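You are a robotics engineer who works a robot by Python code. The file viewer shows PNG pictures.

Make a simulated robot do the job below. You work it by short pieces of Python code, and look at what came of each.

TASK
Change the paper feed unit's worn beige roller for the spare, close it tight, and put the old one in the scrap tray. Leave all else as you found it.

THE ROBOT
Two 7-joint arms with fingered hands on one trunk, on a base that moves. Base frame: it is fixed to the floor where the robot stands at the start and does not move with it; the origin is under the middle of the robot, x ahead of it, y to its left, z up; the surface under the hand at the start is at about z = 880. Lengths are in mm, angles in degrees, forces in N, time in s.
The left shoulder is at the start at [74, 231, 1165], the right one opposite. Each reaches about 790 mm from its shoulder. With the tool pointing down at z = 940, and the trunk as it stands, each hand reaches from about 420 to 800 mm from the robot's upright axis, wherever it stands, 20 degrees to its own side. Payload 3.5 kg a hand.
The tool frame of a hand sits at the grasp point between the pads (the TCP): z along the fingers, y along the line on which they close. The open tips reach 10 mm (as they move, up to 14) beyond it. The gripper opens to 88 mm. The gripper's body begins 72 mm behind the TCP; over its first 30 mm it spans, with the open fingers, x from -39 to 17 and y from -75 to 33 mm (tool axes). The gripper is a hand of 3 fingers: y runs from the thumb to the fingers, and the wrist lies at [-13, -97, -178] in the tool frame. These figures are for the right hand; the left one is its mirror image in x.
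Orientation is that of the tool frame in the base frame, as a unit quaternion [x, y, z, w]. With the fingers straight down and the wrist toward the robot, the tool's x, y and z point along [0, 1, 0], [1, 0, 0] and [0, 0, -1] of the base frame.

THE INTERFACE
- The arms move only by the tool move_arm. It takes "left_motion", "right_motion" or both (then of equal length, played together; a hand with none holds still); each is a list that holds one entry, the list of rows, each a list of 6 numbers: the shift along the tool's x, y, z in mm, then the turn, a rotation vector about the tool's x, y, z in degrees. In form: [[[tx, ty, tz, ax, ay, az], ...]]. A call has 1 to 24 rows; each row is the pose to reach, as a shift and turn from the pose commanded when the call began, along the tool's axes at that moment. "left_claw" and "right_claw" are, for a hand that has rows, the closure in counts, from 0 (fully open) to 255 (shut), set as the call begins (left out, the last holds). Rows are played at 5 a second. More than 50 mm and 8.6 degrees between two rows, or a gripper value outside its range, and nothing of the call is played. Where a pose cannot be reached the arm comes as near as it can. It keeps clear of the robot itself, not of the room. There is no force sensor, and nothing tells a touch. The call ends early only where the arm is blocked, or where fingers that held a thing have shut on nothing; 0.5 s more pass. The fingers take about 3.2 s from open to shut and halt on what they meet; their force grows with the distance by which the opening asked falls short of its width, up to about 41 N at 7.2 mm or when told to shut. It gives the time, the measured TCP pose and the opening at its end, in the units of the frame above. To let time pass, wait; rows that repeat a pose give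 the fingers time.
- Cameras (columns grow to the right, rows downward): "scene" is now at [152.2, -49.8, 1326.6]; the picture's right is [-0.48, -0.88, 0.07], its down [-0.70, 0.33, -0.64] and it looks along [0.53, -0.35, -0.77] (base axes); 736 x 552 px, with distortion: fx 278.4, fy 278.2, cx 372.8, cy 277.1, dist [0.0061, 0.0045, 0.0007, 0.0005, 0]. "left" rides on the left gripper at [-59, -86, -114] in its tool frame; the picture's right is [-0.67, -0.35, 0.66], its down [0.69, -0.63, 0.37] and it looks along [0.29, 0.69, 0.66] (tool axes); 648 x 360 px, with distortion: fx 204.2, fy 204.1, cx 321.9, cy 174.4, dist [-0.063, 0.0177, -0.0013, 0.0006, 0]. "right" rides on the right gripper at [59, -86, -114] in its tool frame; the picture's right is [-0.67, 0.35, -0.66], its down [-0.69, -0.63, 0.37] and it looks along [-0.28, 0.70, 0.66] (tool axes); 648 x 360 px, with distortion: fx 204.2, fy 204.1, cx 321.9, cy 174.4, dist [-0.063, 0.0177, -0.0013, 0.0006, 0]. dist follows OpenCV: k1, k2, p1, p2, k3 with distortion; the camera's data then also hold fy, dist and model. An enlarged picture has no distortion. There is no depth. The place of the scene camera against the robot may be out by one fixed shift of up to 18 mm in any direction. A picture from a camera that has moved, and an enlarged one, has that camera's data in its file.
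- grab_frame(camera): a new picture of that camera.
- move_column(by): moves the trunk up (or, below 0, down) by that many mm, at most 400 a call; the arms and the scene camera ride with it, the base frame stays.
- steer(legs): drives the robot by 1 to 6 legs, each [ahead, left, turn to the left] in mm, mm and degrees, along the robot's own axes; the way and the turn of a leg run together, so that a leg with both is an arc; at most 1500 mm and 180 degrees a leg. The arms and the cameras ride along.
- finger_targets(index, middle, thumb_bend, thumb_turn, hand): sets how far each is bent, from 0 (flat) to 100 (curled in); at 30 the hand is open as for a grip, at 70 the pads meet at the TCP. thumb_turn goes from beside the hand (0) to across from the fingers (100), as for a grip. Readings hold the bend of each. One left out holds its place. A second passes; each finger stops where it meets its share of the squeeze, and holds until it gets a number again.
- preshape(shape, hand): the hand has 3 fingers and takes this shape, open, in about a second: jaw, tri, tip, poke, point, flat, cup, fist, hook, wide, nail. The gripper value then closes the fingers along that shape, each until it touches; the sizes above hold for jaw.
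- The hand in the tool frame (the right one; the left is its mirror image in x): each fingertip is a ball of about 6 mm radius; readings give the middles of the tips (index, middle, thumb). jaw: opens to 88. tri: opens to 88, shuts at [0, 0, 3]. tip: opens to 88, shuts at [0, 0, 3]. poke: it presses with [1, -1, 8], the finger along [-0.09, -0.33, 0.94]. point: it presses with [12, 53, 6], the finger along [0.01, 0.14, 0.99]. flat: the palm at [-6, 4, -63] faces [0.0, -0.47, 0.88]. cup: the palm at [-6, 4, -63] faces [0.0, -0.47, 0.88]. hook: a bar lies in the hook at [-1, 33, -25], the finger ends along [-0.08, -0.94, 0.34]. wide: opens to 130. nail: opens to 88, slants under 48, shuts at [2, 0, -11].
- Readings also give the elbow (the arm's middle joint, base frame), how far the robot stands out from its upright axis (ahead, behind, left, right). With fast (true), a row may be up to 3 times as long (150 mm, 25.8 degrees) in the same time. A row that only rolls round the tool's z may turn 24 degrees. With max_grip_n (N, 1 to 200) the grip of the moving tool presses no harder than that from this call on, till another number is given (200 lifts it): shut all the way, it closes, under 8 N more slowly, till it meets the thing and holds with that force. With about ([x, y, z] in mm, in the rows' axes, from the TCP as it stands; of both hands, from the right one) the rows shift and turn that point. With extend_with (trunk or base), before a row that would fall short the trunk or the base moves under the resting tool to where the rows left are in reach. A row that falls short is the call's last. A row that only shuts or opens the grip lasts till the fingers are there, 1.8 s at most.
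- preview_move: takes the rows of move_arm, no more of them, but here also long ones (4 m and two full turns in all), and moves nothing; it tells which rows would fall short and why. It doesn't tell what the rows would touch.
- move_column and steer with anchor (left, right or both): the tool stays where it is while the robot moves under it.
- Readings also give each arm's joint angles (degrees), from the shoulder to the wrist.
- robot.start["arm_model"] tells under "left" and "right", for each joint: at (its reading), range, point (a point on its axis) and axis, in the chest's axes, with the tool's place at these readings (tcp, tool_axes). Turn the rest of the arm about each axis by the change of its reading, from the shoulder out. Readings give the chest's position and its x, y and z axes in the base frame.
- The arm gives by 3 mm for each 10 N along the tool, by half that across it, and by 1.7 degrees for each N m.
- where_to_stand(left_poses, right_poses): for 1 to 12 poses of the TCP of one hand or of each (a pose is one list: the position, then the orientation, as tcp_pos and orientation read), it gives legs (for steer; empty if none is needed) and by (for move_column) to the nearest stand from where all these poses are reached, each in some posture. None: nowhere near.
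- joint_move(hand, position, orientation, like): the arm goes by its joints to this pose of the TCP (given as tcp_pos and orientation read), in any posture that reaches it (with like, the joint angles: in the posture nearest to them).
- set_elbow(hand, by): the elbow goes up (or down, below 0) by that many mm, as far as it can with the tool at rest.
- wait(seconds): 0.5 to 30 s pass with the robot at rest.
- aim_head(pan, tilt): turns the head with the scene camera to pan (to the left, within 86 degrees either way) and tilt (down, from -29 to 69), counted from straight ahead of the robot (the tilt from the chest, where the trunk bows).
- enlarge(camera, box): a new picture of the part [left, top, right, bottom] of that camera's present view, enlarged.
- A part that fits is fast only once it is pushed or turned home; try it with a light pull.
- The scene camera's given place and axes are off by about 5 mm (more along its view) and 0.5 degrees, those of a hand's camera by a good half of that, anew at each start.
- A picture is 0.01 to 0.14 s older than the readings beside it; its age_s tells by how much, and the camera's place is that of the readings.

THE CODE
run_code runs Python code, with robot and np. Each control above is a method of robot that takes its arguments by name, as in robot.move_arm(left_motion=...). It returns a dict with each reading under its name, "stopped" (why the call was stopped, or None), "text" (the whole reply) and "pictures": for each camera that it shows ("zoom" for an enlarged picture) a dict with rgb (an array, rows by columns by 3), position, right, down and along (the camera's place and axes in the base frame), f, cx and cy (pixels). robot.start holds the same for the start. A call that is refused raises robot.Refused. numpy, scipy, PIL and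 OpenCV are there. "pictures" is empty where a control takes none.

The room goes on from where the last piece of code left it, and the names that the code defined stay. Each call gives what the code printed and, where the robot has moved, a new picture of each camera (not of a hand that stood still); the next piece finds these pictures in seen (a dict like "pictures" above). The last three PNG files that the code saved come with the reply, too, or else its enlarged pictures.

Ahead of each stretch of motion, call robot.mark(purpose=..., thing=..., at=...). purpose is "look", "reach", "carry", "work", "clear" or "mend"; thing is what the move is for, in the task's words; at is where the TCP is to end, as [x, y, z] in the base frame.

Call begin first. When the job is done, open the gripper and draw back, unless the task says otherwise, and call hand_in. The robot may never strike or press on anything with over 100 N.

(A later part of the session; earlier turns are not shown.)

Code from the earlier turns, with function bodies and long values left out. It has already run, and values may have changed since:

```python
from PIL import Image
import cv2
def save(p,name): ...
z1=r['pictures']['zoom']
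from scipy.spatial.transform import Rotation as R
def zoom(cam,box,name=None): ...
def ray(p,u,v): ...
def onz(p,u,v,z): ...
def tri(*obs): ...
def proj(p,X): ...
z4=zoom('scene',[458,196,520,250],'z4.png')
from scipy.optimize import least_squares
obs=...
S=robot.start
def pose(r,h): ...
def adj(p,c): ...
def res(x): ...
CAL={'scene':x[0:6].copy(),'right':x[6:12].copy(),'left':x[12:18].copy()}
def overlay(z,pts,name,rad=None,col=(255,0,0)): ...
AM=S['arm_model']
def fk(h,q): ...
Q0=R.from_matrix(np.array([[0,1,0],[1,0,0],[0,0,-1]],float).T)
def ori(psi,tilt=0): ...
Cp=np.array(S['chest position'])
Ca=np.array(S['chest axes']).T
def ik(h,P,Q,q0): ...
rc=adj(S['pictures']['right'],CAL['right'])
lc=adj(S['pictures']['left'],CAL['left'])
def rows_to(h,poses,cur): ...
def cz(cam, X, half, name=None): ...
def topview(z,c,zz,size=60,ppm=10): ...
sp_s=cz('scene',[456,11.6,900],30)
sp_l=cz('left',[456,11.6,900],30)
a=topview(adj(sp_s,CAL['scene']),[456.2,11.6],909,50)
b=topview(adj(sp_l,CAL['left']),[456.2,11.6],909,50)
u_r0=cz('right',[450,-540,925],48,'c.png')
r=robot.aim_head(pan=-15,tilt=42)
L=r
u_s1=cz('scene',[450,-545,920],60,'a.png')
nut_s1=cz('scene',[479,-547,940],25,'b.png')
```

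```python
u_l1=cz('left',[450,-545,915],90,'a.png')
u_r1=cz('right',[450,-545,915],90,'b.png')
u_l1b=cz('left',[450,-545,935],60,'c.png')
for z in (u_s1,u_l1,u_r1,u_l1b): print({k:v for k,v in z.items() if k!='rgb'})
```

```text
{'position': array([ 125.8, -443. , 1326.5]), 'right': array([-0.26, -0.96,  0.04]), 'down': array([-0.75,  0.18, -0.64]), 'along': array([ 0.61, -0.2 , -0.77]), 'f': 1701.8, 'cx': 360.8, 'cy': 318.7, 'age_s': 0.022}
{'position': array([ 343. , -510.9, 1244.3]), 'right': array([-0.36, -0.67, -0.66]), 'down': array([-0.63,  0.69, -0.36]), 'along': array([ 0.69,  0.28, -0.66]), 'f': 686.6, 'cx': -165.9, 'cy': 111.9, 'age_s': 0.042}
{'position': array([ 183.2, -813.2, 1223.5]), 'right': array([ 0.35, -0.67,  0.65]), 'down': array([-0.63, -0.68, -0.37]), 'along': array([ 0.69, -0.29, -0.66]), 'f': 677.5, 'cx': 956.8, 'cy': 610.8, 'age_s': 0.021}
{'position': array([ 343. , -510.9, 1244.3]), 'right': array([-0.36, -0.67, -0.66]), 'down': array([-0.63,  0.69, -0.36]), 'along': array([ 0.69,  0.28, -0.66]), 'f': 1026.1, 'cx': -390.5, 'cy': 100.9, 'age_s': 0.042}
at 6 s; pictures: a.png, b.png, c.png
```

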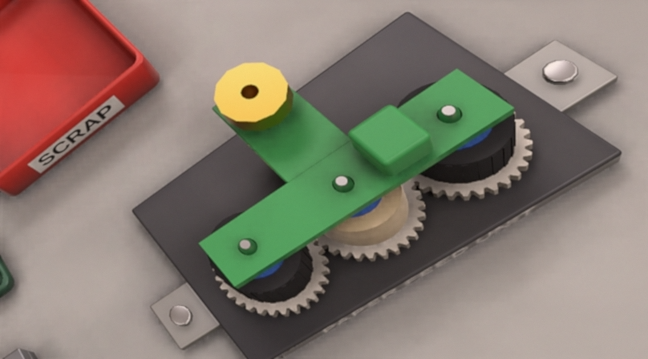

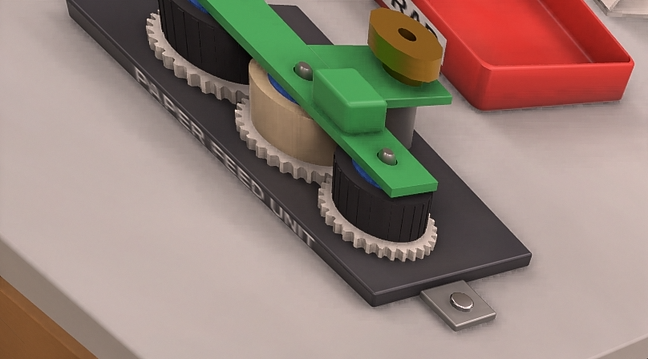

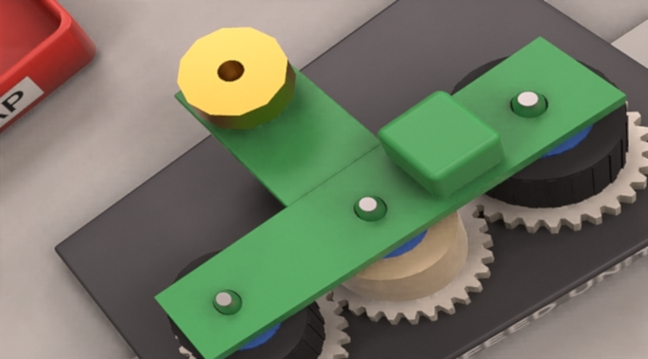

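```python
def add(n,*o): obs.setdefault(n,[]).extend(o)
add('nut',('s',u_s1,369,138),('l',u_l1b,231,70.5),('r',u_r1,407,34))
add('pinL',('s',u_s1,259.5,291),('l',u_l1b,223,299.5))
add('pinM',('s',u_s1,395.5,273.5),('l',u_l1b,367.5,205),('r',u_r1,305,66))
add('pinR',('s',u_s1,529,256),('l',u_l1b,528,99),('r',u_r1,388,153),('s',z1,520,247))
add('plateFL',('s',u_s1,209,276),('l',u_l1b,155,297))
add('plateNL',('s',u_s1,218,331),('l',u_l1,236,286))
add('plateFR',('s',u_s1,560,231),('l',u_l1b,541,37),('s',z1,521,228))
add('plateNR',('s',u_s1,579,284),('l',u_l1b,627,96),('r',u_r1,391,189),('s',z1,561,263))
add('plateT',('s',u_s1,317,156),('l',u_l1b,175,95))
add('baseFL',('s',u_s1,139,256),('l',u_l1,133,210))
add('baseFR',('s',u_s1,562,204),('l',u_l1,408,12),('r',u_r1,531,253))
add('baseNR',('s',u_s1,636,404),('l',u_l1,621,153),('r',u_r1,374,294))
add('baseNL',('s',u_s1,172,471))
add('bolt',('s',u_s1,120,391),('l',u_l1,180,315))
add('boltUR',('s',u_s1,641,320),('l',u_l1,561,70),('r',u_r1,462,300))
CN={'s':'scene','r':'right','l':'left'}
def bundle(obs,extra=None,show=True):
    names=list(obs); views={}
    for n in names:
        for c,z,u,v in obs[n]: views.setdefault((c,)+tuple(np.round(z['position'],1)),len(views))
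    nv=len(views); o=21+6*nv
    groups={}
    for i,n in enumerate(names):
        for c,z,u,v in obs[n]:
            g=groups.setdefault(id(z),[c,z,views[(c,)+tuple(np.round(z['position'],1))],[],[]]); g[3].append(i); g[4].append([u,v])
    def res(x):
        C={'s':x[0:6],'r':x[6:12],'l':x[12:18]}; sh=x[18:21]; V=x[21:o].reshape(-1,6); X=x[o:].reshape(-1,3)
        out=[C['s'][:3]/[3,3,5],C['s'][3:]/0.4,C['r'][:3]/[1.6,1.6,2.6],C['r'][3:]/0.25,C['l'][:3]/[1.6,1.6,2.6],C['l'][3:]/0.25,sh/10,(V[:,:3]/0.5).ravel(),(V[:,3:]/0.08).ravel()]
        for c,z,vi,idx,uv in groups.values():
            q=adj(z,C[c]+V[vi])
            if c=='s': q['position']=q['position']+sh
            out.append(((proj(q,X[idx])-uv)/1.0).ravel())
        if extra: out.append(extra(dict(zip(names,X))))
        return np.concatenate(out)
    x0=np.r_[np.zeros(o),np.concatenate([tri(*[(z,u,v) for c,z,u,v in obs[n]])[0] for n in names])]
    sol=least_squares(res,x0,loss='soft_l1',f_scale=2); x=sol.x
    P=dict(zip(names,x[o:].reshape(-1,3)))
    if show: print(x[:18].reshape(3,6),x[18:21],np.sqrt(np.mean(sol.fun**2))); print(x[21:o].reshape(-1,6))
    return x,P
def flat(P):
    zz=np.array([P[k][2] for k in ('plateFL','plateNL','plateFR','plateNR','plateT')]); zb=np.array([P[k][2] for k in ('baseFL','baseNL','baseFR','baseNR')])
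    return np.r_[(zz-zz.mean())/0.5,(zb-zb.mean())/0.3]
x,P=bundle(obs,flat)
for n in P: print(n,P[n])
CAL={'scene':x[0:6].copy(),'right':x[6:12].copy(),'left':x[12:18].copy()}; SH=x[18:21].copy()
def A(z,cam):
    q=adj(z,CAL[cam])
    if cam=='scene': q['position']=q['position']+SH
    return q
def cz(cam,X,half,name=None):
    p=robot.grab_frame(camera=cam)['pictures'][cam]
    u,v=proj(A(p,cam),X)[0]; H,W=p['rgb'].shape[:2]; hh=half*H/W
    u=np.clip(u,half,W-half); v=np.clip(v,hh,H-hh)
    return zoom(cam,[round(u-half),round(v-hh),round(u+half),round(v+hh)],name)
print('knob top',tri((A(u_s1,'scene'),465,238),(A(u_l1b,'left'),441,137),(A(u_r1,'right'),350,86),(A(z4,'scene'),510,205)))
Image.fromarray(np.hstack([topview(A(u_l1b,'left'),[450,-545],P['plateFL'][2],130,5),topview(A(u_l1b,'left'),[450,-545],944,130,5)])).save('a.png')
Image.fromarray(np.hstack([topview(A(u_l1b,'left'),P['nut'],P['nut'][2],40,10),topview(A(nut_s1,'scene'),P['nut'],P['nut'][2],40,10),topview(A(u_r0,'right'),P['nut'],P['nut'][2],40,10)])).save('b.png')
```

```text
[[-1.46  0.9  -1.1  -0.21 -0.29  0.04]
 [ 0.4  -0.12  2.28 -0.1   0.03  0.05]
 [-0.22  0.42 -1.41 -0.21 -0.02  0.06]] [-8.8   5.25 -4.05] 0.6153762197750579
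[[-0.03 -0.07  0.12  0.   -0.03  0.04]
 [ 0.16  0.06  0.33 -0.02  0.06 -0.01]
 [-0.14  0.32 -0.19 -0.04  0.    0.03]
 [-0.01  0.09 -0.13 -0.01  0.01 -0.04]
 [ 0.12 -0.28  0.14  0.02 -0.01 -0.02]
 [-0.12 -0.07 -0.24  0.01 -0.05  0.02]]
white1 [ 616.97 -311.44  900.35]
white2 [ 560.37 -307.54  900.77]
redtop [ 667.57 -369.98  903.02]
boltL [ 462.25 -138.49  884.75]
lab1 [ 490.66 -220.33  895.68]
lab2 [ 474.35 -219.01  894.91]
lab3 [ 483.99 -319.99  896.01]
lab4 [ 467.3  -319.    895.79]
cardL [ 747.21 -241.32  881.87]
railFL [ 496.95 -153.32  894.12]
boltR [ 443.98 -396.96  885.05]
redmark [ 471.66 -369.12  895.32]
nut [ 483.41 -550.87  945.59]
pinL [ 442.33 -505.81  930.45]
pinM [ 439.54 -547.84  930.11]
bolt [ 449.63 -461.17  884.85]
plateFL [ 455.32 -492.96  926.13]
plateNL [ 433.28 -491.26  925.72]
baseNL [ 412.65 -471.11  887.85]
baseFL [ 502.18 -477.63  887.82]
plateT [ 497.82 -538.07  926.12]
spare [456.94  13.73 906.48]
pinR [ 436.51 -590.13  930.29]
plateFR [ 447.39 -604.76  926.39]
plateNR [ 425.42 -603.21  926.33]
baseFR [ 491.96 -626.05  887.84]
baseNR [ 403.62 -620.12  887.66]
boltUR [ 437.16 -635.32  885.86]
knob top (array([ 438.56, -569.07,  941.57]), [0.42, 0.77, 0.48, 0.14])
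at 6 s; pictures: a.png, b.png
```

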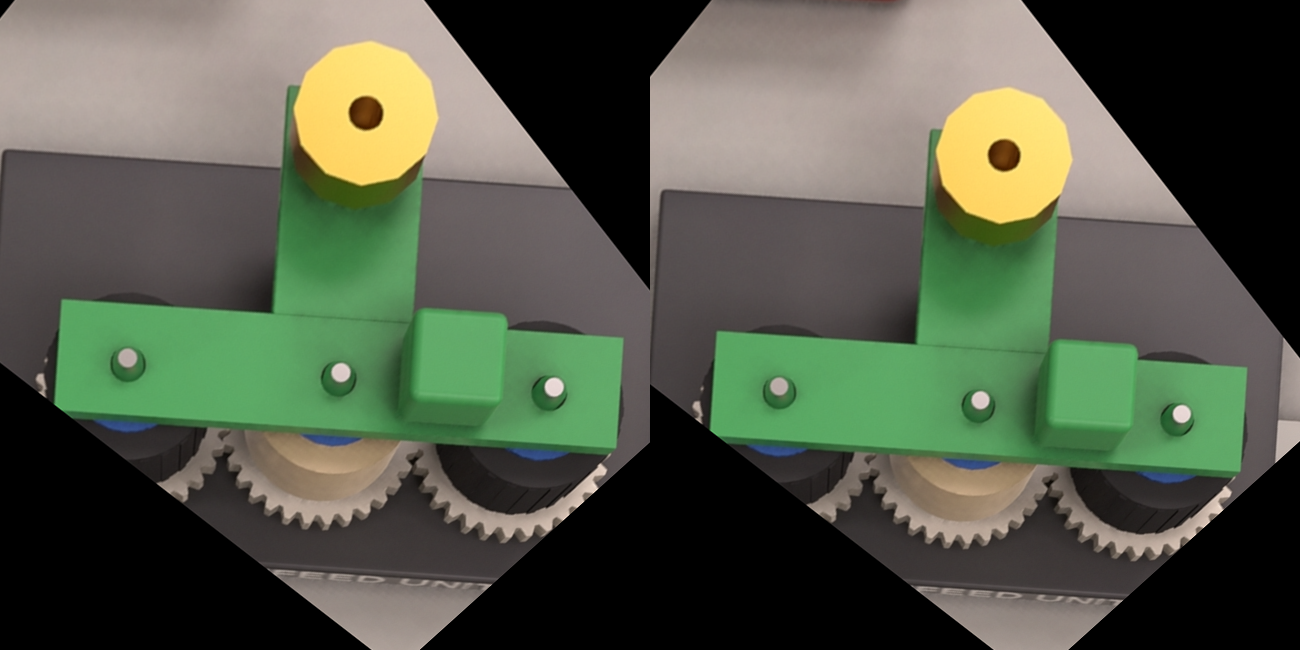

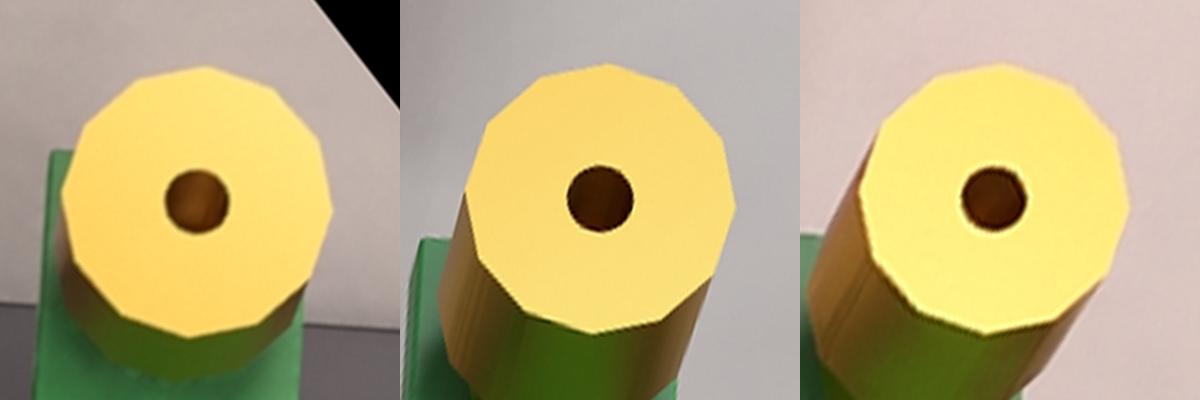

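```python
from scipy.spatial.transform import Slerp
CMD={h:pose(L,h) for h in ('left','right')}
def yaw(Q): 
    y=Q.apply([0,1,0]); return np.degrees(np.arctan2(y[1],y[0]))
def show(r,hs=('left','right')):
    print('t',r['time_s'],'stopped',r['stopped'],'chest',r['chest position'])
    for h in hs:
        p,Q=pose(r,h); print(h,p,'cmd',CMD[h][0],'yaw %.1f'%yaw(Q),'z',np.round(Q.apply([0,0,1]),3).tolist(),'w',r[h+'_grip_width'],r[h+'_fingertips'],r[h+'_joint angles'],r[h+'_elbow'])
    known=('time_s','left_','right_','trunk','robot x','stands','chest','head')
    for ln in r['text'].split('\n'):
        if not ln.startswith(known): print('>>',ln)
def path(h,wps,n=None,step=38,astep=7,smooth=0.12,ease=True):
    # rounded path through waypoints (pos,Rot), eased at both ends
    ps=[CMD[h][0]]+[np.array(p,float) for p,Q in wps]; Qs=[CMD[h][1]]+[Q for p,Q in wps]
    d=[max(np.linalg.norm(ps[i+1]-ps[i])/step,np.degrees((Qs[i].inv()*Qs[i+1]).magnitude())/astep,1e-3) for i in range(len(wps))]
    s=np.r_[0,np.cumsum(d)]; T=s[-1]
    if n is None: n=int(np.ceil(T*(1.15 if ease else 1)))+(1 if ease else 0)
    t=np.arange(1,n+1)/n
    if ease:
        a=min(0.45,2.0/n); v=1/(1-a)
        t=np.where(t<a,v*t*t/(2*a),np.where(t>1-a,1-v*(1-t)**2/(2*a),v*(t-a/2)))
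    sl=Slerp(s,R.concatenate(Qs)); ps=np.array(ps); out=[]
    for u in np.clip(t*T,0,T):
        w=min(smooth*T,u,T-u,1.0); uu=np.linspace(u-w,u+w,9)
        out.append((np.array([np.interp(uu,s,ps[:,k]).mean() for k in range(3)]),sl(u)))
    return out
def claw(w): return int(round(np.clip(255*(1-w/88),0,255)))
def play(left=None,right=None,lw=None,rw=None,quiet=False,**kw):
    global L
    n=max(len(left or []),len(right or []))
    if left: left=left+[left[-1]]*(n-len(left))
    if right: right=right+[right[-1]]*(n-len(right))
    for i in range(0,n,24):
        a=dict(kw)
        for h,ps,w in (('left',left,lw),('right',right,rw)):
            if ps:
                a[h+'_motion']=[[[float(v) for v in row] for row in rows_to(h,ps[i:i+24],CMD[h])]]
                if w is not None and i==0: a[h+'_claw']=claw(w)
        L=robot.move_arm(**a)
        for h,ps in (('left',left),('right',right)):
            if ps: CMD[h]=pose(L,h) if L['stopped'] else (np.array(ps[i:i+24][-1][0],float),ps[i:i+24][-1][1])
        if L['stopped']: break
    if not quiet or L['stopped']: show(L,[h for h,ps in (('left',left),('right',right)) if ps])
    return L
def prev(h,poses):
    r=robot.preview_move(**{h+'_motion':[[[float(v) for v in row] for row in rows_to(h,poses,CMD[h])]]}); print(r['text'])
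NUT=P['nut'].copy(); PM=P['pinM'].copy(); UY=-3.96
prev('left',[([440,-290,1030],ori(-50))])
prev('left',[([440,-290,1030],ori(-50)),([439.5,-548,980],ori(-94)),([439.5,-548,915],ori(-94)),([439.5,-548,915],ori(-4)),([600,-490,960],ori(-30)),([457,14,1000],ori(0)),([457,14,900],ori(0)),([457,14,900],ori(-60))])
prev('right',[([483,-551,990],ori(a)) for a in (-49,-20,10,40,70,100,131)])
```

```text
left hand would fall short: row 1 (row 1: joint 7 at its end (1 is at the shoulder); short by 4.0 mm and 1.0 degrees; another posture of the arm reaches the last pose; with extend_with the robot looks for a place from which the rows are in reach)
left fingertips at the last pose, as now bent (base frame): [[466.0, -330.0, 1030.0], [478.0, -322.0, 1029.0], [407.0, -251.0, 1031.0]]
left hand would fall short: row 1, 2, 3, 4, 8 (row 1: joint 7 at its end (1 is at the shoulder); short by 4.0 mm and 1.0 degrees; another posture of the arm reaches the last pose; with extend_with the robot looks for a place from which the rows are in reach)
left fingertips at the last pose, as now bent (base frame): [[477.0, -30.0, 900.0], [489.0, -24.0, 899.0], [432.0, 58.0, 901.0]]
right hand would fall short: row 1, 2 (row 1: the arm would meet the other arm; short by 28.0 mm and 3.0 degrees; another posture of the arm reaches the last pose; with extend_with the robot looks for a place from which the rows are in reach)
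right fingertips at the last pose, as now bent (base frame): [[448.0, -518.0, 990.0], [458.0, -508.0, 989.0], [516.0, -590.0, 991.0]]
at 6 s; pictures: scene
```

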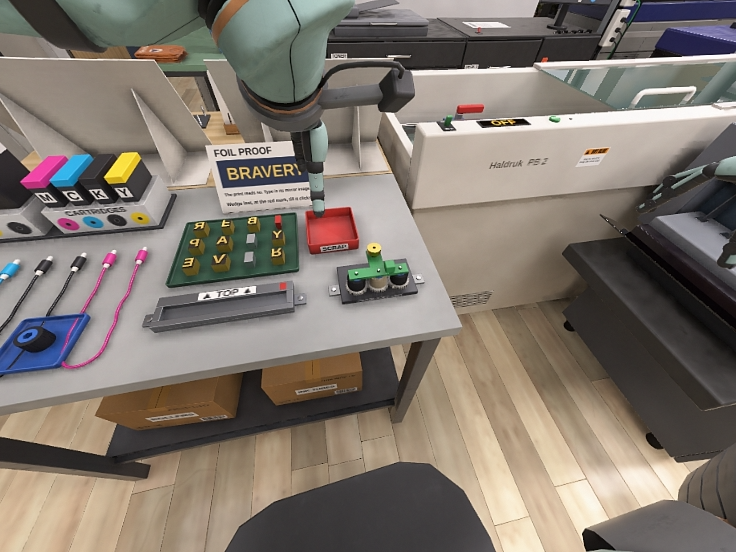

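```python
Cp=np.array(L['chest position']); Ca=np.array(L['chest axes']).T
def sim(h,poses,every=1):
    q=np.array(L[h+'_joint angles'],float)
    for i,(p,Q) in enumerate(poses):
        q,e=ik(h,p,Q,q)
        if i%every==0 or i==len(poses)-1: print(np.round(p),round(yaw(Q)),q.round(),round(e,1),(Ca@fk(h,q)[2][3]+Cp).round())
sim('left',path('left',[([440,-290,1030],ori(-50)),([439.5,-548,980],ori(-94)),([439.5,-548,915],ori(-94))]),3)
for a in (-10,-20,-30,-40,-60,-80):
    print(a,end=' '); prev('left',[([470,-280,1030],ori(a))])
```

```text
[ 431. -447. 1125.] -2 [ 127.   41.  -84.  104. -126.   98. -120.] 0.0 [ 295. -147. 1323.]
[ 434. -392. 1092.] -19 [ 117.   55.  -82.  115. -125.   84. -131.] 0.0 [ 290.  -68. 1288.]
[ 438. -332. 1056.] -37 [ 106.   68.  -80.  120. -117.   66. -152.] 0.0 [ 262.    3. 1250.]
[ 440. -320. 1025.] -55 [ 126.   68. -114.  118.  -90.   33. -169.] 10.4 [ 243.  -14. 1309.]
[ 440. -416. 1006.] -72 [ 124.   51. -111.  112.  -90.   26. -169.] 33.2 [ 291.  -90. 1304.]
[ 440. -514.  986.] -88 [ 124.   34. -112.  104.  -90.   17. -169.] 68.8 [ 313. -175. 1295.]
[ 440. -548.  923.] -94 [ 121.   24. -117.   97.  -90.    9. -169.] 72.8 [ 323. -222. 1263.]
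[ 440. -548.  915.] -94 [ 121.   23. -118.   96.  -90.    8. -169.] 71.4 [ 325. -224. 1259.]
-10 every row is in reach
left fingertips at the last pose, as now bent (base frame): [[516.0, -293.0, 1030.0], [520.0, -279.0, 1029.0], [420.0, -271.0, 1031.0]]
-20 every row is in reach
left fingertips at the last pose, as now bent (base frame): [[513.0, -301.0, 1030.0], [519.0, -288.0, 1029.0], [422.0, -262.0, 1031.0]]
-30 every row is in reach
left fingertips at the last pose, as now bent (base frame): [[509.0, -308.0, 1030.0], [517.0, -297.0, 1029.0], [425.0, -254.0, 1031.0]]
-40 every row is in reach
left fingertips at the last pose, as now bent (base frame): [[503.0, -315.0, 1030.0], [513.0, -305.0, 1029.0], [431.0, -247.0, 1031.0]]
-60 left hand would fall short: row 1 (row 1: joint 7 at its end (1 is at the shoulder); short by 42.0 mm and 13.0 degrees; another posture of the arm reaches the last pose; with extend_with the robot looks for a place from which the rows are in reach)
left fingertips at the last pose, as now bent (base frame): [[489.0, -324.0, 1030.0], [501.0, -318.0, 1029.0], [444.0, -236.0, 1031.0]]
-80 left hand would fall short: row 1 (row 1: joint 7 at its end (1 is at the shoulder); short by 75.0 mm and 30.0 degrees; another posture of the arm reaches the last pose; with extend_with the robot looks for a place from which the rows are in reach)
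left fingertips at the last pose, as now bent (base frame): [[472.0, -329.0, 1030.0], [486.0, -327.0, 1029.0], [460.0, -230.0, 1031.0]]
at 6 s; pictures: scene
```

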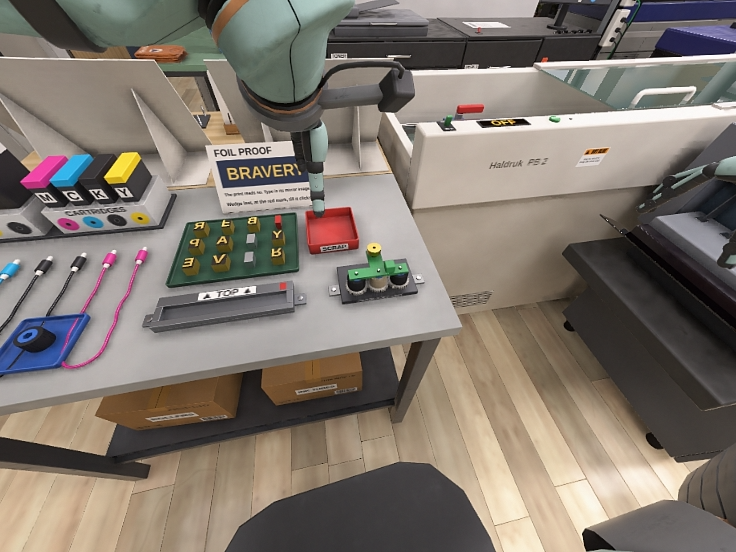

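```python
pr=path('right',[([400,-690,1050],ori(-20)),([NUT[0],NUT[1],1000],ori(-45)),([NUT[0],NUT[1],975],ori(-49))])
pl=path('left',[([470,-250,1090],ori(-30))],n=9)
pl=pl+[pl[-1]]*(len(pr)-len(pl))
r=robot.preview_move(left_motion=[rows_to('left',pl,CMD['left'])],right_motion=[rows_to('right',pr,CMD['right'])]); print(len(pr),r['text'])
if 'short' not in r['text']:
    robot.mark(purpose='reach',thing='thumb nut of the paper feed unit',at=[NUT[0],NUT[1],946])
    play(left=pl,right=pr,rw=42,lw=50)
    n_r2=cz('right',NUT,70,'a.png'); n_s2=cz('scene',NUT+[0,0,10],50,'b.png'); n_l2=cz('left',NUT+[0,0,10],55,'c.png')
```

```text
14 every row is in reach
left fingertips at the last pose, as now bent (base frame): [[509.0, -278.0, 1090.0], [516.0, -267.0, 1089.0], [425.0, -224.0, 1091.0]]
right fingertips at the last pose, as now bent (base frame): [[520.0, -585.0, 975.0], [510.0, -595.0, 974.0], [451.0, -514.0, 976.0]]
t 10.3 stopped None chest [-17.0, -414.5, 1141.8]
left [ 469.4 -250.3 1091.6] cmd [ 470. -250. 1090.] yaw -30.1 z [-0.001, -0.003, -1.0] w 50.4 [[-4.2, 31.0, 3.6], [8.9, 31.1, 3.1], [-0.2, -31.5, 3.3]] [107.0, 79.0, -79.1, 115.2, -108.4, 69.0, -163.8] [219.6, 43.4, 1259.8]
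right [ 483.8 -550.9  977.2] cmd [ 483.41 -550.87  975.  ] yaw -49.1 z [0.007, 0.003, -1.0] w 41.9 [[5.3, 27.8, 4.5], [-9.7, 26.9, 3.6], [0.1, -27.0, 3.0]] [100.2, 47.7, -83.4, 106.0, 113.1, -128.4, 172.3] [313.7, -754.2, 1202.5]
>> left joints allow a turn about the tool's z of: [0.0, -360.0]
>> right joints allow a turn about the tool's z of: [0.0, -190.0]
at 10 s; pictures: scene, right, left, a.png, b.png, c.png
```

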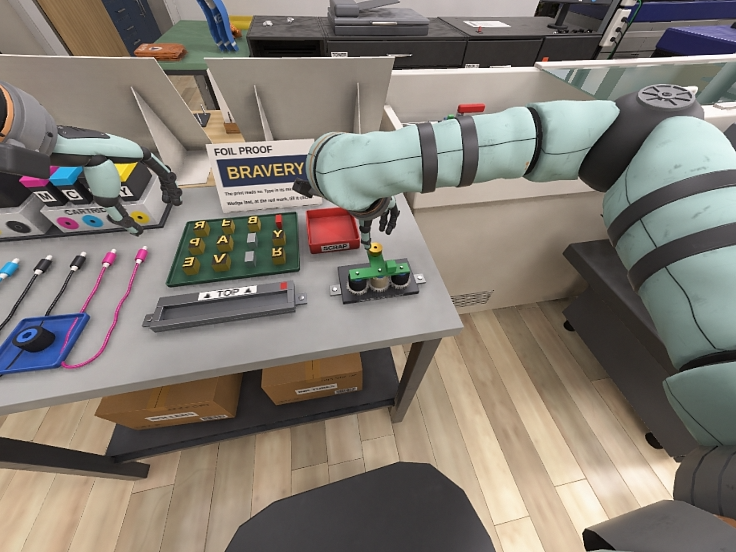

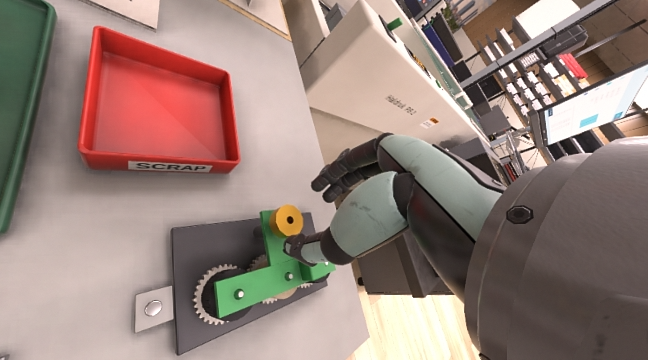

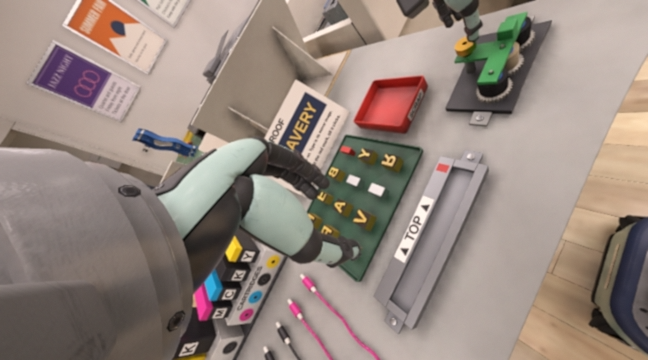

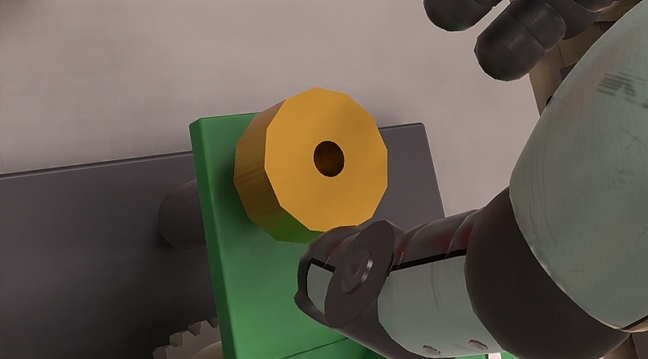

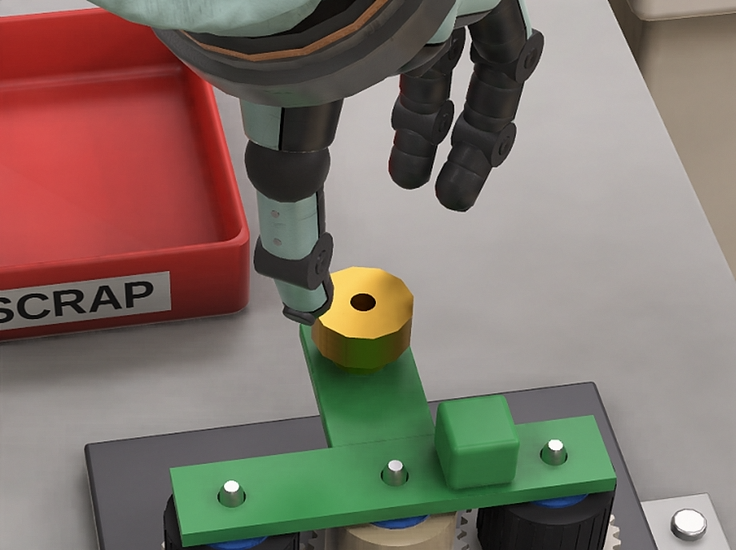

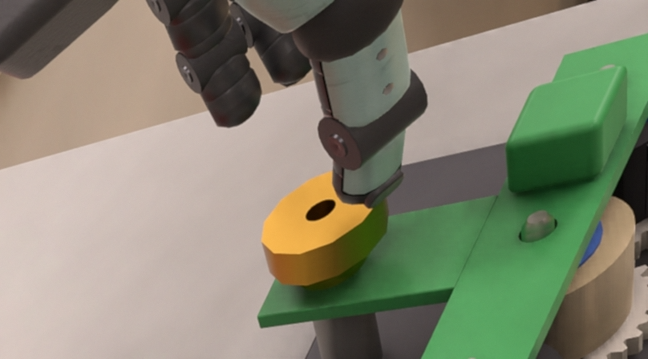

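```python
a_r,a_s,a_l=A(n_r2,'right'),A(n_s2,'scene'),A(n_l2,'left')
Xn,e=tri((a_r,329,158.5),(a_s,363,302),(a_l,320.5,210)); print('nut',Xn,e, onz(a_r,329,158.5,NUT[2]))
p,Q=pose(L,'right'); T=p+Q.apply(L['right_fingertips']); print(T)
Xi,e=tri((a_r,452,5),(a_s,410,169),(a_l,234,103)); print('index',Xi,e,Q.inv().apply(Xi-p))
Xm,e=tri((a_r,504,53),(a_s,456,192),(a_l,286,62)); print('middle',Xm,e,Q.inv().apply(Xm-p))
Xt,e=tri((a_r,340,272),(a_s,308,292),(a_l,364,177)); print('thumb',Xt,e,Q.inv().apply(Xt-p))
print('nut in tool',Q.inv().apply(Xn-p))
overlay(a_r,T,'a.png',6); overlay(a_s,T,'b.png',6); overlay(a_l,T,'c.png',6)
prev('right',[([NUT[0],NUT[1],944],ori(a)) for a in (-49,-20,10,40,70,100,120,131,140)])
```

```text
nut [ 486.25 -552.3   944.07] [0.68, 1.17, 0.52] [ 486.38 -552.01  945.59]
[[ 506.03 -568.45  972.82]
 [ 494.09 -577.58  973.6 ]
 [ 466.24 -530.4   974.13]]
index [ 506.63 -569.32  969.56] [0.6, 1.32, 0.98] [ 5.16 28.84  7.76]
middle [ 496.59 -578.89  969.11] [1.15, 1.83, 1.62] [-8.7  29.51  8.11]
thumb [ 467.71 -531.76  969.23] [0.63, 0.68, 0.43] [  0.29 -25.02   7.9 ]
nut in tool [ 0.69  2.57 33.14]
right hand would fall short: row 9 (row 9: joint 3, 5, 7 at its end (1 is at the shoulder); short by 2.0 mm and 120.0 degrees; another posture of the arm reaches the last pose; with extend_with the robot looks for a place from which the rows are in reach)
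right fingertips at the last pose, as now bent (base frame): [[460.0, -538.0, 942.0], [469.0, -527.0, 943.0], [505.0, -569.0, 943.0]]
at 10 s; pictures: scene, a.png, b.png, c.png
```

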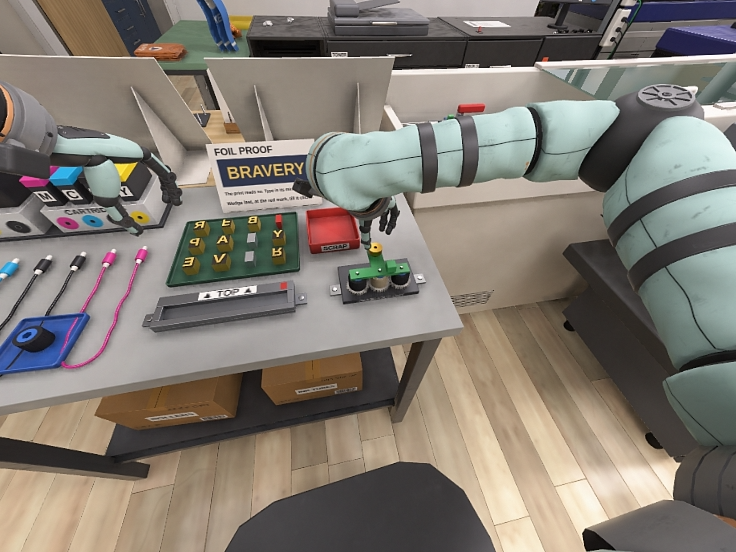

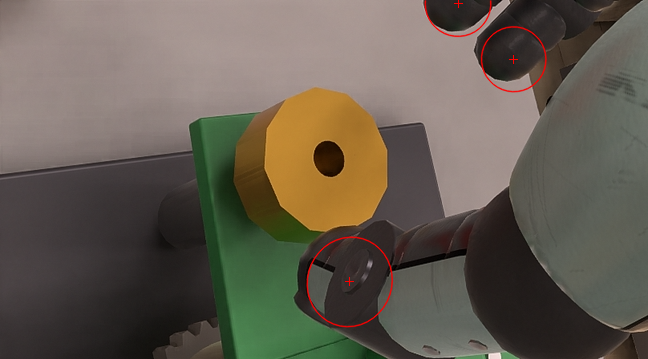

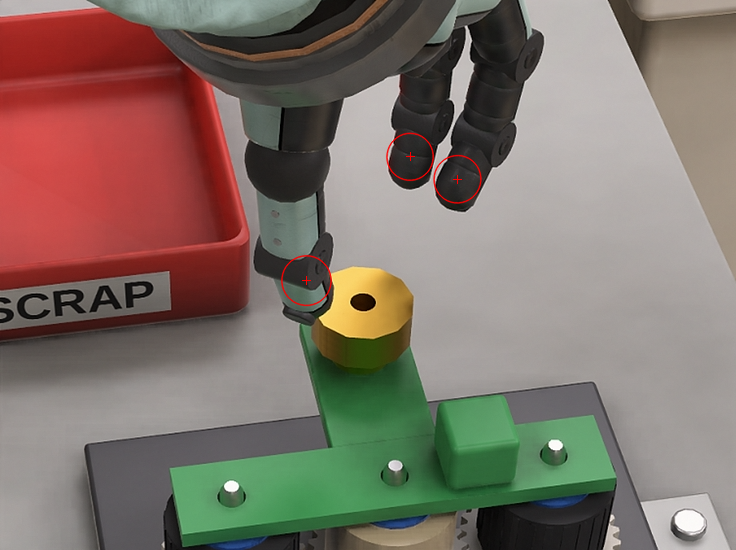

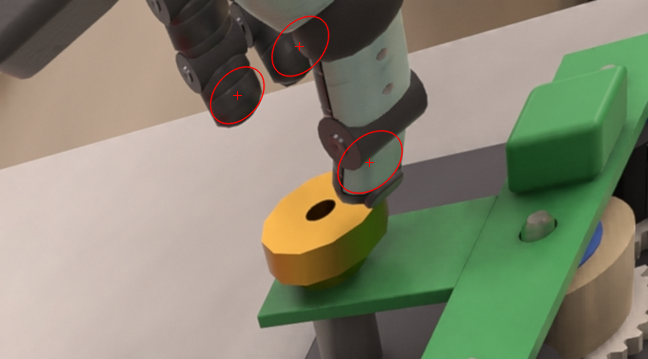

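```python
def raw(z,u,v): return np.array([(u-z['cx'])/z['f'],(v-z['cy'])/z['f']])*1000
for n,a,b in [('nut',(369,138),(363,302)),('pinL',(259.5,291),(231,486)),('pinR',(529,256),(555,446))]:
    print(n,raw(u_s1,*a),raw(n_s2,*b),onz(A(u_s1,'scene'),*a,P[n][2]),onz(a_s,*b,P[n][2]))
for z in (u_s1,n_s2): print(z['position'],z['right'].tolist(),z['along'].tolist())
print(L['robot x, y, heading'],L['chest axes'])
print(onz(a_l,320.5,210,945.6))
n_r2w=cz('right',[455,-530,920],140,'a.png')
n_l2w=cz('left',[450,-530,915],110,'b.png')
for z,h in ((n_r2w,'right'),(n_l2w,'left')):
    p,Q=pose(L,h); print(Q.inv().apply(z['position']-p),np.round(Q.inv().apply([z['right'],z['down'],z['along']]),4).tolist())
    p,Q=pose(S,h); z=S['pictures'][h]; print(Q.inv().apply(z['position']-p),np.round(Q.inv().apply([z['right'],z['down'],z['along']]),4).tolist())
```

```text
nut [   4.82 -106.18] [   9.11 -107.52] [ 483.36 -550.89  945.59] [ 483.51 -550.88  945.59]
pinL [-59.53 -16.28] [-55.55 -17.39] [ 442.38 -505.92  930.45] [ 442.58 -505.83  930.45]
pinR [ 98.84 -36.84] [103.16 -36.98] [ 436.87 -590.13  930.29] [ 436.56 -589.81  930.29]
[ 125.8 -443.  1326.5] [-0.2637, -0.9639, 0.0371] [0.6085, -0.1961, -0.7689]
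[ 128.3 -440.4 1325.3] [-0.2634, -0.9639, 0.0397] [0.6066, -0.1975, -0.7701]
[-35.2, -415.0, -0.5] [[0.9885, -0.0074, -0.1513], [0.0074, 1.0, -0.0004], [0.1513, -0.0007, 0.9885]]
[ 486.02 -551.2   945.6 ]
[  58.52  -84.4  -113.6 ] [[-0.6685, 0.3515, -0.6555], [-0.6881, -0.6266, 0.3659], [-0.282, 0.6956, 0.6607]]
[  59.62  -88.52 -113.98] [[-0.6693, 0.3463, -0.6572], [-0.6858, -0.6282, 0.3674], [-0.2856, 0.6967, 0.6581]]
[ -59.37  -86.24 -115.2 ] [[-0.6702, -0.3471, 0.6561], [0.6843, -0.6312, 0.3651], [0.2873, 0.6936, 0.6605]]
[ -58.94  -86.86 -112.66] [[-0.6709, -0.348, 0.6547], [0.6851, -0.6287, 0.3681], [0.2836, 0.6954, 0.6602]]
at 10 s; pictures: a.png, b.png
```

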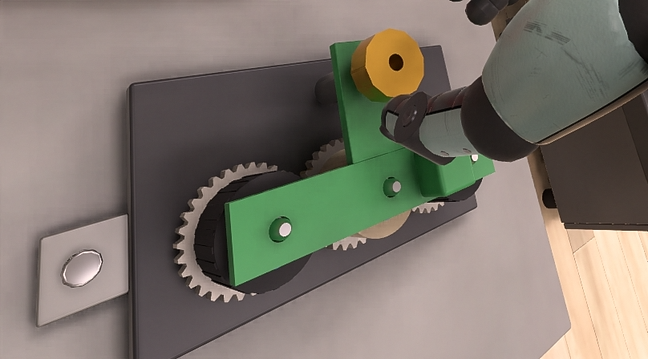

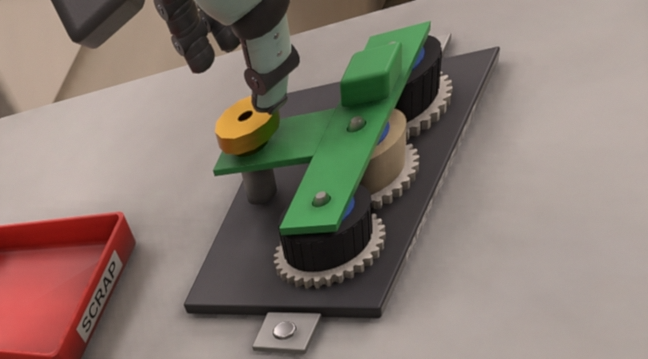

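```python
add('nut',('r',n_r2,329,158.5),('s',n_s2,363,302),('l',n_l2,320.5,210))
add('pinL',('r',n_r2w,285,229),('s',n_s2,231,486),('l',n_l2w,322.5,193))
add('pinM',('r',n_r2w,396.5,186.5),('s',n_s2,395.5,466.5),('l',n_l2,543,213))
add('pinR',('r',n_r2w,474,157),('s',n_s2,555,446))
add('plateFL',('r',n_r2w,229,202),('s',n_s2,170,468),('l',n_l2w,281,229))
add('plateNL',('r',n_r2w,234,285),('s',n_s2,180,535),('l',n_l2w,336,228))
add('plateFR',('s',n_s2,593,416),('l',n_l2,565,54))
add('plateNR',('s',n_s2,616,480),('l',n_l2w,430,21))
add('plateT',('r',n_r2,201,118),('l',n_l2,258,317))
add('baseFL',('r',n_r2w,131,83),('s',n_s2,85,444),('l',n_l2w,186,305))
add('baseFR',('r',n_r2,425,123),('s',n_s2,595,382))
add('baseNL',('l',n_l2w,381,309))
add('baseNR',('l',n_l2w,500,46))
add('bolt',('r',n_r2w,84,268),('l',n_l2w,285,328))
add('boltUR',('s',n_s2,689,522))
x,P2=bundle(obs,flat)
for n in P2: print(n,P2[n])
```

```text
[[-1.02  0.91 -1.11 -0.13 -0.35 -0.  ]
 [ 1.22  0.88  3.   -0.05  0.21  0.09]
 [ 0.63 -1.18 -1.42 -0.12 -0.05  0.05]] [-7.94  3.3  -4.01] 0.726308093075831
[[-0.04 -0.05  0.09 -0.   -0.03  0.08]
 [ 0.29 -0.14  0.34  0.02  0.07 -0.04]
 [-0.17  0.2  -0.18 -0.04 -0.    0.  ]
 [-0.05  0.08 -0.15 -0.    0.01 -0.01]
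 [ 0.04 -0.45  0.08  0.02 -0.04 -0.08]
 [ 0.04 -0.16 -0.37  0.04 -0.04  0.04]
 [-0.21  0.41  0.12 -0.06 -0.    0.  ]
 [ 0.06 -0.    0.05 -0.    0.01 -0.06]
 [ 0.19  0.1   0.04  0.01  0.04  0.08]]
white1 [ 618.33 -313.32  901.16]
white2 [ 561.71 -309.44  901.5 ]
redtop [ 668.88 -371.8   903.98]
boltL [ 463.68 -140.5   885.12]
lab1 [ 492.04 -222.3   896.22]
lab2 [ 475.73 -220.98  895.42]
lab3 [ 485.35 -321.9   896.62]
lab4 [ 468.67 -320.91  896.36]
cardL [ 748.76 -243.2   882.75]
railFL [ 498.35 -155.3   894.59]
boltR [ 445.4  -398.88  885.63]
redmark [ 473.06 -371.03  895.94]
nut [ 484.95 -552.79  946.07]
pinL [ 443.6  -507.79  931.23]
pinM [ 440.54 -549.89  931.15]
bolt [ 450.58 -463.1   886.11]
plateFL [ 456.78 -494.86  926.59]
plateNL [ 434.81 -493.    926.22]
baseNL [ 414.59 -473.08  888.01]
baseFL [ 503.95 -479.38  888.15]
plateT [ 499.63 -540.14  926.46]
spare [458.43  11.79 906.6 ]
pinR [ 437.98 -591.99  930.8 ]
plateFR [ 449.07 -606.77  926.78]
plateNR [ 427.02 -605.16  926.61]
baseFR [ 493.9  -628.24  888.18]
baseNR [ 405.27 -622.08  887.95]
boltUR [ 438.81 -637.2   886.31]
at 10 s; pictures: none, as the robot has not moved
```

```python
P=P2; CAL={'scene':x[0:6].copy(),'right':x[6:12].copy(),'left':x[12:18].copy()}; SH=x[18:21].copy()
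NUT=P['nut'].copy(); PM=P['pinM'].copy()
a_r,a_s,a_l=A(n_r2,'right'),A(n_s2,'scene'),A(n_l2,'left')
Xn,e=tri((a_r,329,158.5),(a_s,363,302),(a_l,320.5,210)); print('nut',Xn,e)
p,Q=pose(L,'right'); print(L['right_fingertips'])
for n,o in (('index',((a_r,454,5),(a_s,410,167),(a_l,234,102))),('middle',((a_r,505,52),(a_s,456,190),(a_l,286,60))),('thumb',((a_r,338,270),(a_s,309,293),(a_l,364,177)))):
    X,e=tri(*o); print(n,X,e,Q.inv().apply(X-p))
print('nut in tool',Q.inv().apply(Xn-p))
pf,Rf,_,_=fk('right',L['right_joint angles']); print(Ca@pf+Cp,p)
# nut head height from the scene view
def circ(c,r,z,n=12,a0=0):
    t=np.radians(a0+np.arange(n)*360/n); return np.c_[c[0]+r*np.cos(t),c[1]+r*np.sin(t),np.full(n,z)]
def draw(z,polys,name,scale=1):
    im=cv2.resize(z['rgb'],None,fx=scale,fy=scale,interpolation=cv2.INTER_CUBIC)
    for i,Pp in enumerate(polys):
        cv2.polylines(im,[np.round(((proj(z,Pp)+0.5)*scale-0.5)*16).astype(np.int32)],True,[(255,0,0),(0,0,255),(255,0,255),(0,255,255)][i%4],1,cv2.LINE_AA,4)
    Image.fromarray(im).save(name)
pol=[circ(NUT,13.5,946,12,UY),circ(NUT,13.5,934.5,12,UY),circ(NUT,8,926.5,12,UY)]
draw(a_r,pol,'a.png'); draw(A(z4,'scene'),pol,'b.png')
```

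```text
nut [ 485.48 -553.08  946.05] [0.12, 0.4, 0.43]
[[5.3, 27.8, 4.5], [-9.7, 26.9, 3.6], [0.1, -27.0, 3.0]]
index [ 505.63 -569.97  971.83] [0.57, 0.38, 0.91] [ 3.99 28.69  5.48]
middle [ 495.81 -579.58  971.31] [0.83, 0.94, 1.53] [-9.72 29.53  5.9 ]
thumb [ 467.33 -532.98  970.42] [0.31, 0.19, 0.36] [ -0.79 -24.34   6.71]
nut in tool [-0.39  2.66 31.16]
[ 480.11 -552.82  981.16] [ 483.8 -550.9  977.2]
at 10 s; pictures: a.png, b.png
```

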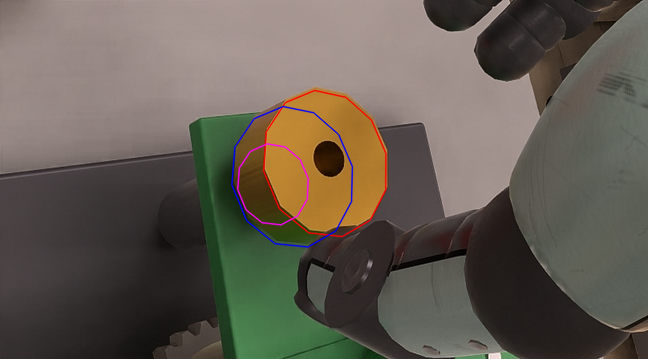

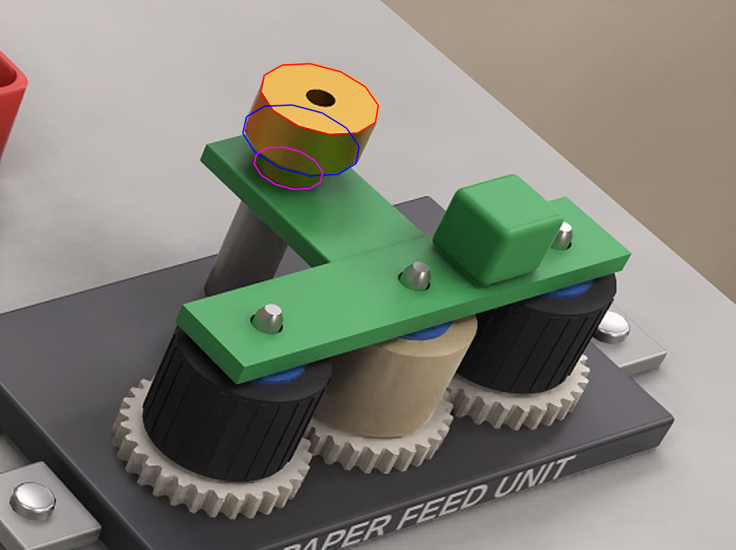

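```python
NC=np.array([484.3,-551.0]); GO=np.array([-1.2,0.3,0])
def nutpose(psi,z,c=None):
    c=NC if c is None else c
    Q=ori(psi); return (np.r_[c[:2],z]-Q.apply(GO),Q)
MOUNT={'right':np.array([59,-86,-114.]),'left':np.array([-59,-86,-114.])}
LOG=[]
def log(h):
    z=robot.grab_frame(camera=h)['pictures'][h]; p,Q=pose(L,h); pc,Qc=CMD[h]
    LOG.append((h,p,Q,pc,Qc,z['position'],np.array([z['right'],z['down'],z['along']])))
    print(' cam in read tool',Q.inv().apply(z['position']-p),'in cmd tool',Qc.inv().apply(z['position']-pc))
play(right=path('right',[nutpose(-49,943.5)],n=5),quiet=True); log('right')
play(right=[CMD['right']],rw=0,max_grip_n=30); log('right')
g_r=cz('right',NUT,70,'a.png'); g_s=cz('scene',NUT,45,'b.png'); g_l=cz('left',NUT,55,'c.png')
```

```text
cam in read tool [  58.39  -87.34 -113.1 ] in cmd tool [  59.38  -86.16 -116.  ]
t 13.4 stopped None chest [-16.3, -412.8, 1140.1]
right [ 487.1 -549.7  946. ] cmd [ 485.01 -549.99  943.5 ] yaw -49.1 z [0.006, 0.0, -1.0] w 15.3 [[4.8, 13.1, 2.8], [-8.6, 13.2, 2.2], [2.2, -15.1, 2.0]] [96.7, 45.9, -84.4, 104.8, 108.2, -126.2, 171.9] [320.9, -753.7, 1180.8]
>> right joints allow a turn about the tool's z of: [0.0, -190.0]
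 cam in read tool [  58.52  -87.05 -113.26] in cmd tool [  59.95  -86.2  -115.7 ]
at 13 s; pictures: scene, right, a.png, b.png, c.png
```

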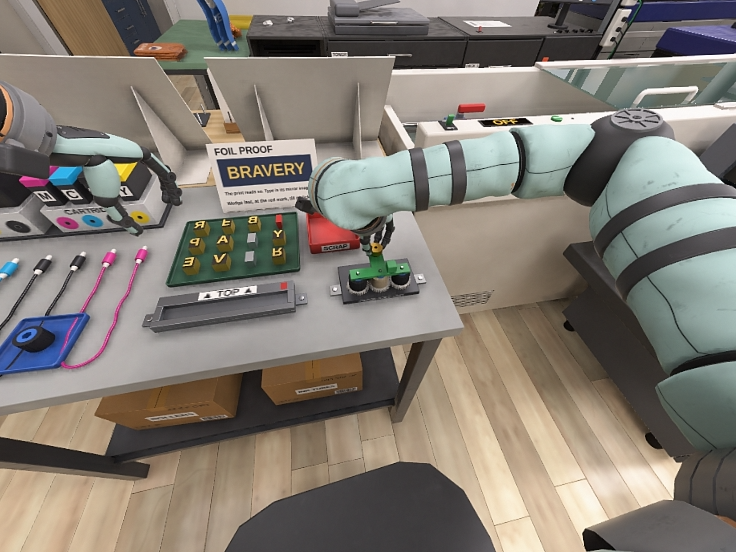

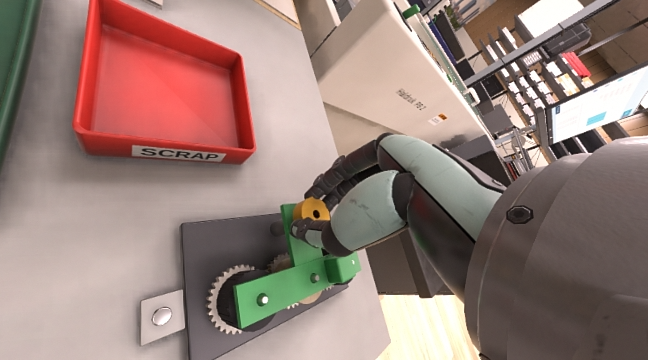

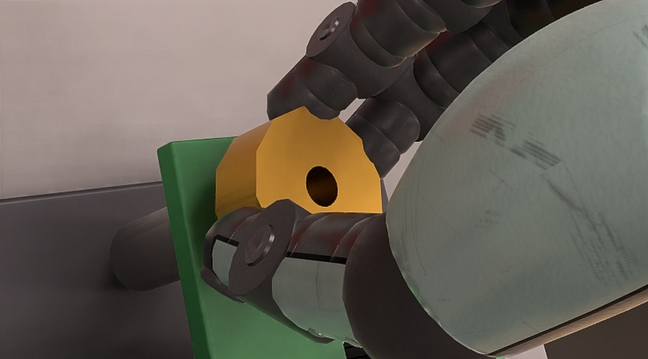

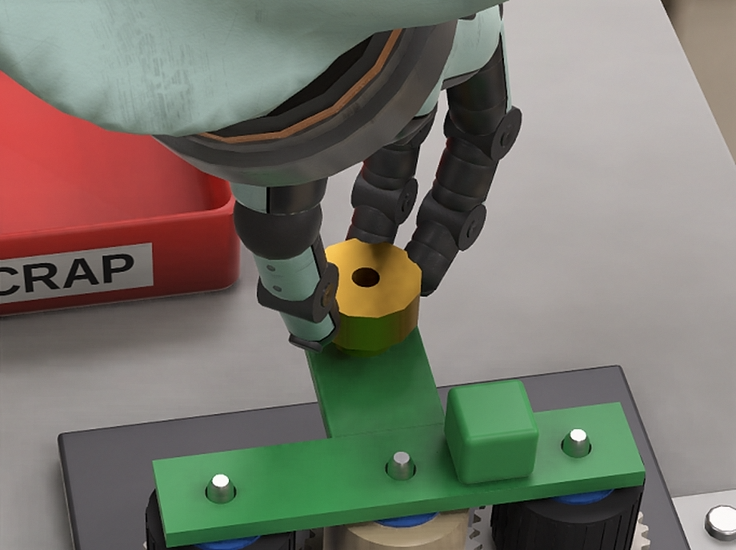

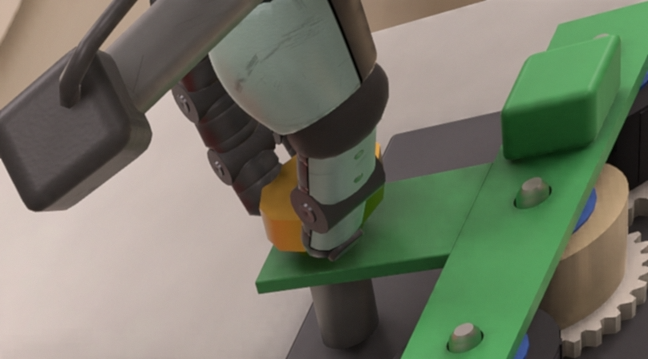

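```python
def turn(a0,a1,z0,z1,step=14,c=None,hump=0):
    n=int(np.ceil(abs(a1-a0)/step))+1; t=np.arange(1,n+1)/n
    a=min(0.45,1.5/n); v=1/(1-a)
    t=np.where(t<a,v*t*t/(2*a),np.where(t>1-a,1-v*(1-t)**2/(2*a),v*(t-a/2)))
    return [nutpose(a0+(a1-a0)*s,z0+(z1-z0)*s+hump*np.sin(np.pi*s),c) for s in t]
robot.mark(purpose='work',thing='thumb nut of the paper feed unit',at=[NC[0],NC[1],944])
try: play(right=turn(-49,-4,943.5,943.7,step=11))
except robot.Refused as e:
    print(e); play(right=turn(-49,-4,943.5,943.7,step=7.5))
log('right')
g_r2=cz('right',NUT,70,'a.png'); g_s2=cz('scene',NUT,45,'b.png'); g_l2=cz('left',NUT,55,'c.png')
```

```text
t 15.1 stopped None chest [-16.5, -412.5, 1140.2]
right [ 484.5 -548.5  945.1] cmd [ 484.08 -549.78  943.7 ] yaw -4.1 z [0.0, 0.0, -1.0] w 13.8 [[5.7, 13.8, 2.6], [-9.0, 14.5, 3.1], [2.2, -15.1, 2.0]] [80.5, 57.1, -68.0, 116.7, 80.1, -99.4, 113.2] [284.5, -826.2, 1136.2]
>> right joints allow a turn about the tool's z of: [90.0, -150.0]
 cam in read tool [  57.88  -85.8  -114.7 ] in cmd tool [  59.27  -85.43 -116.1 ]
at 15 s; pictures: scene, right, a.png, b.png, c.png
```

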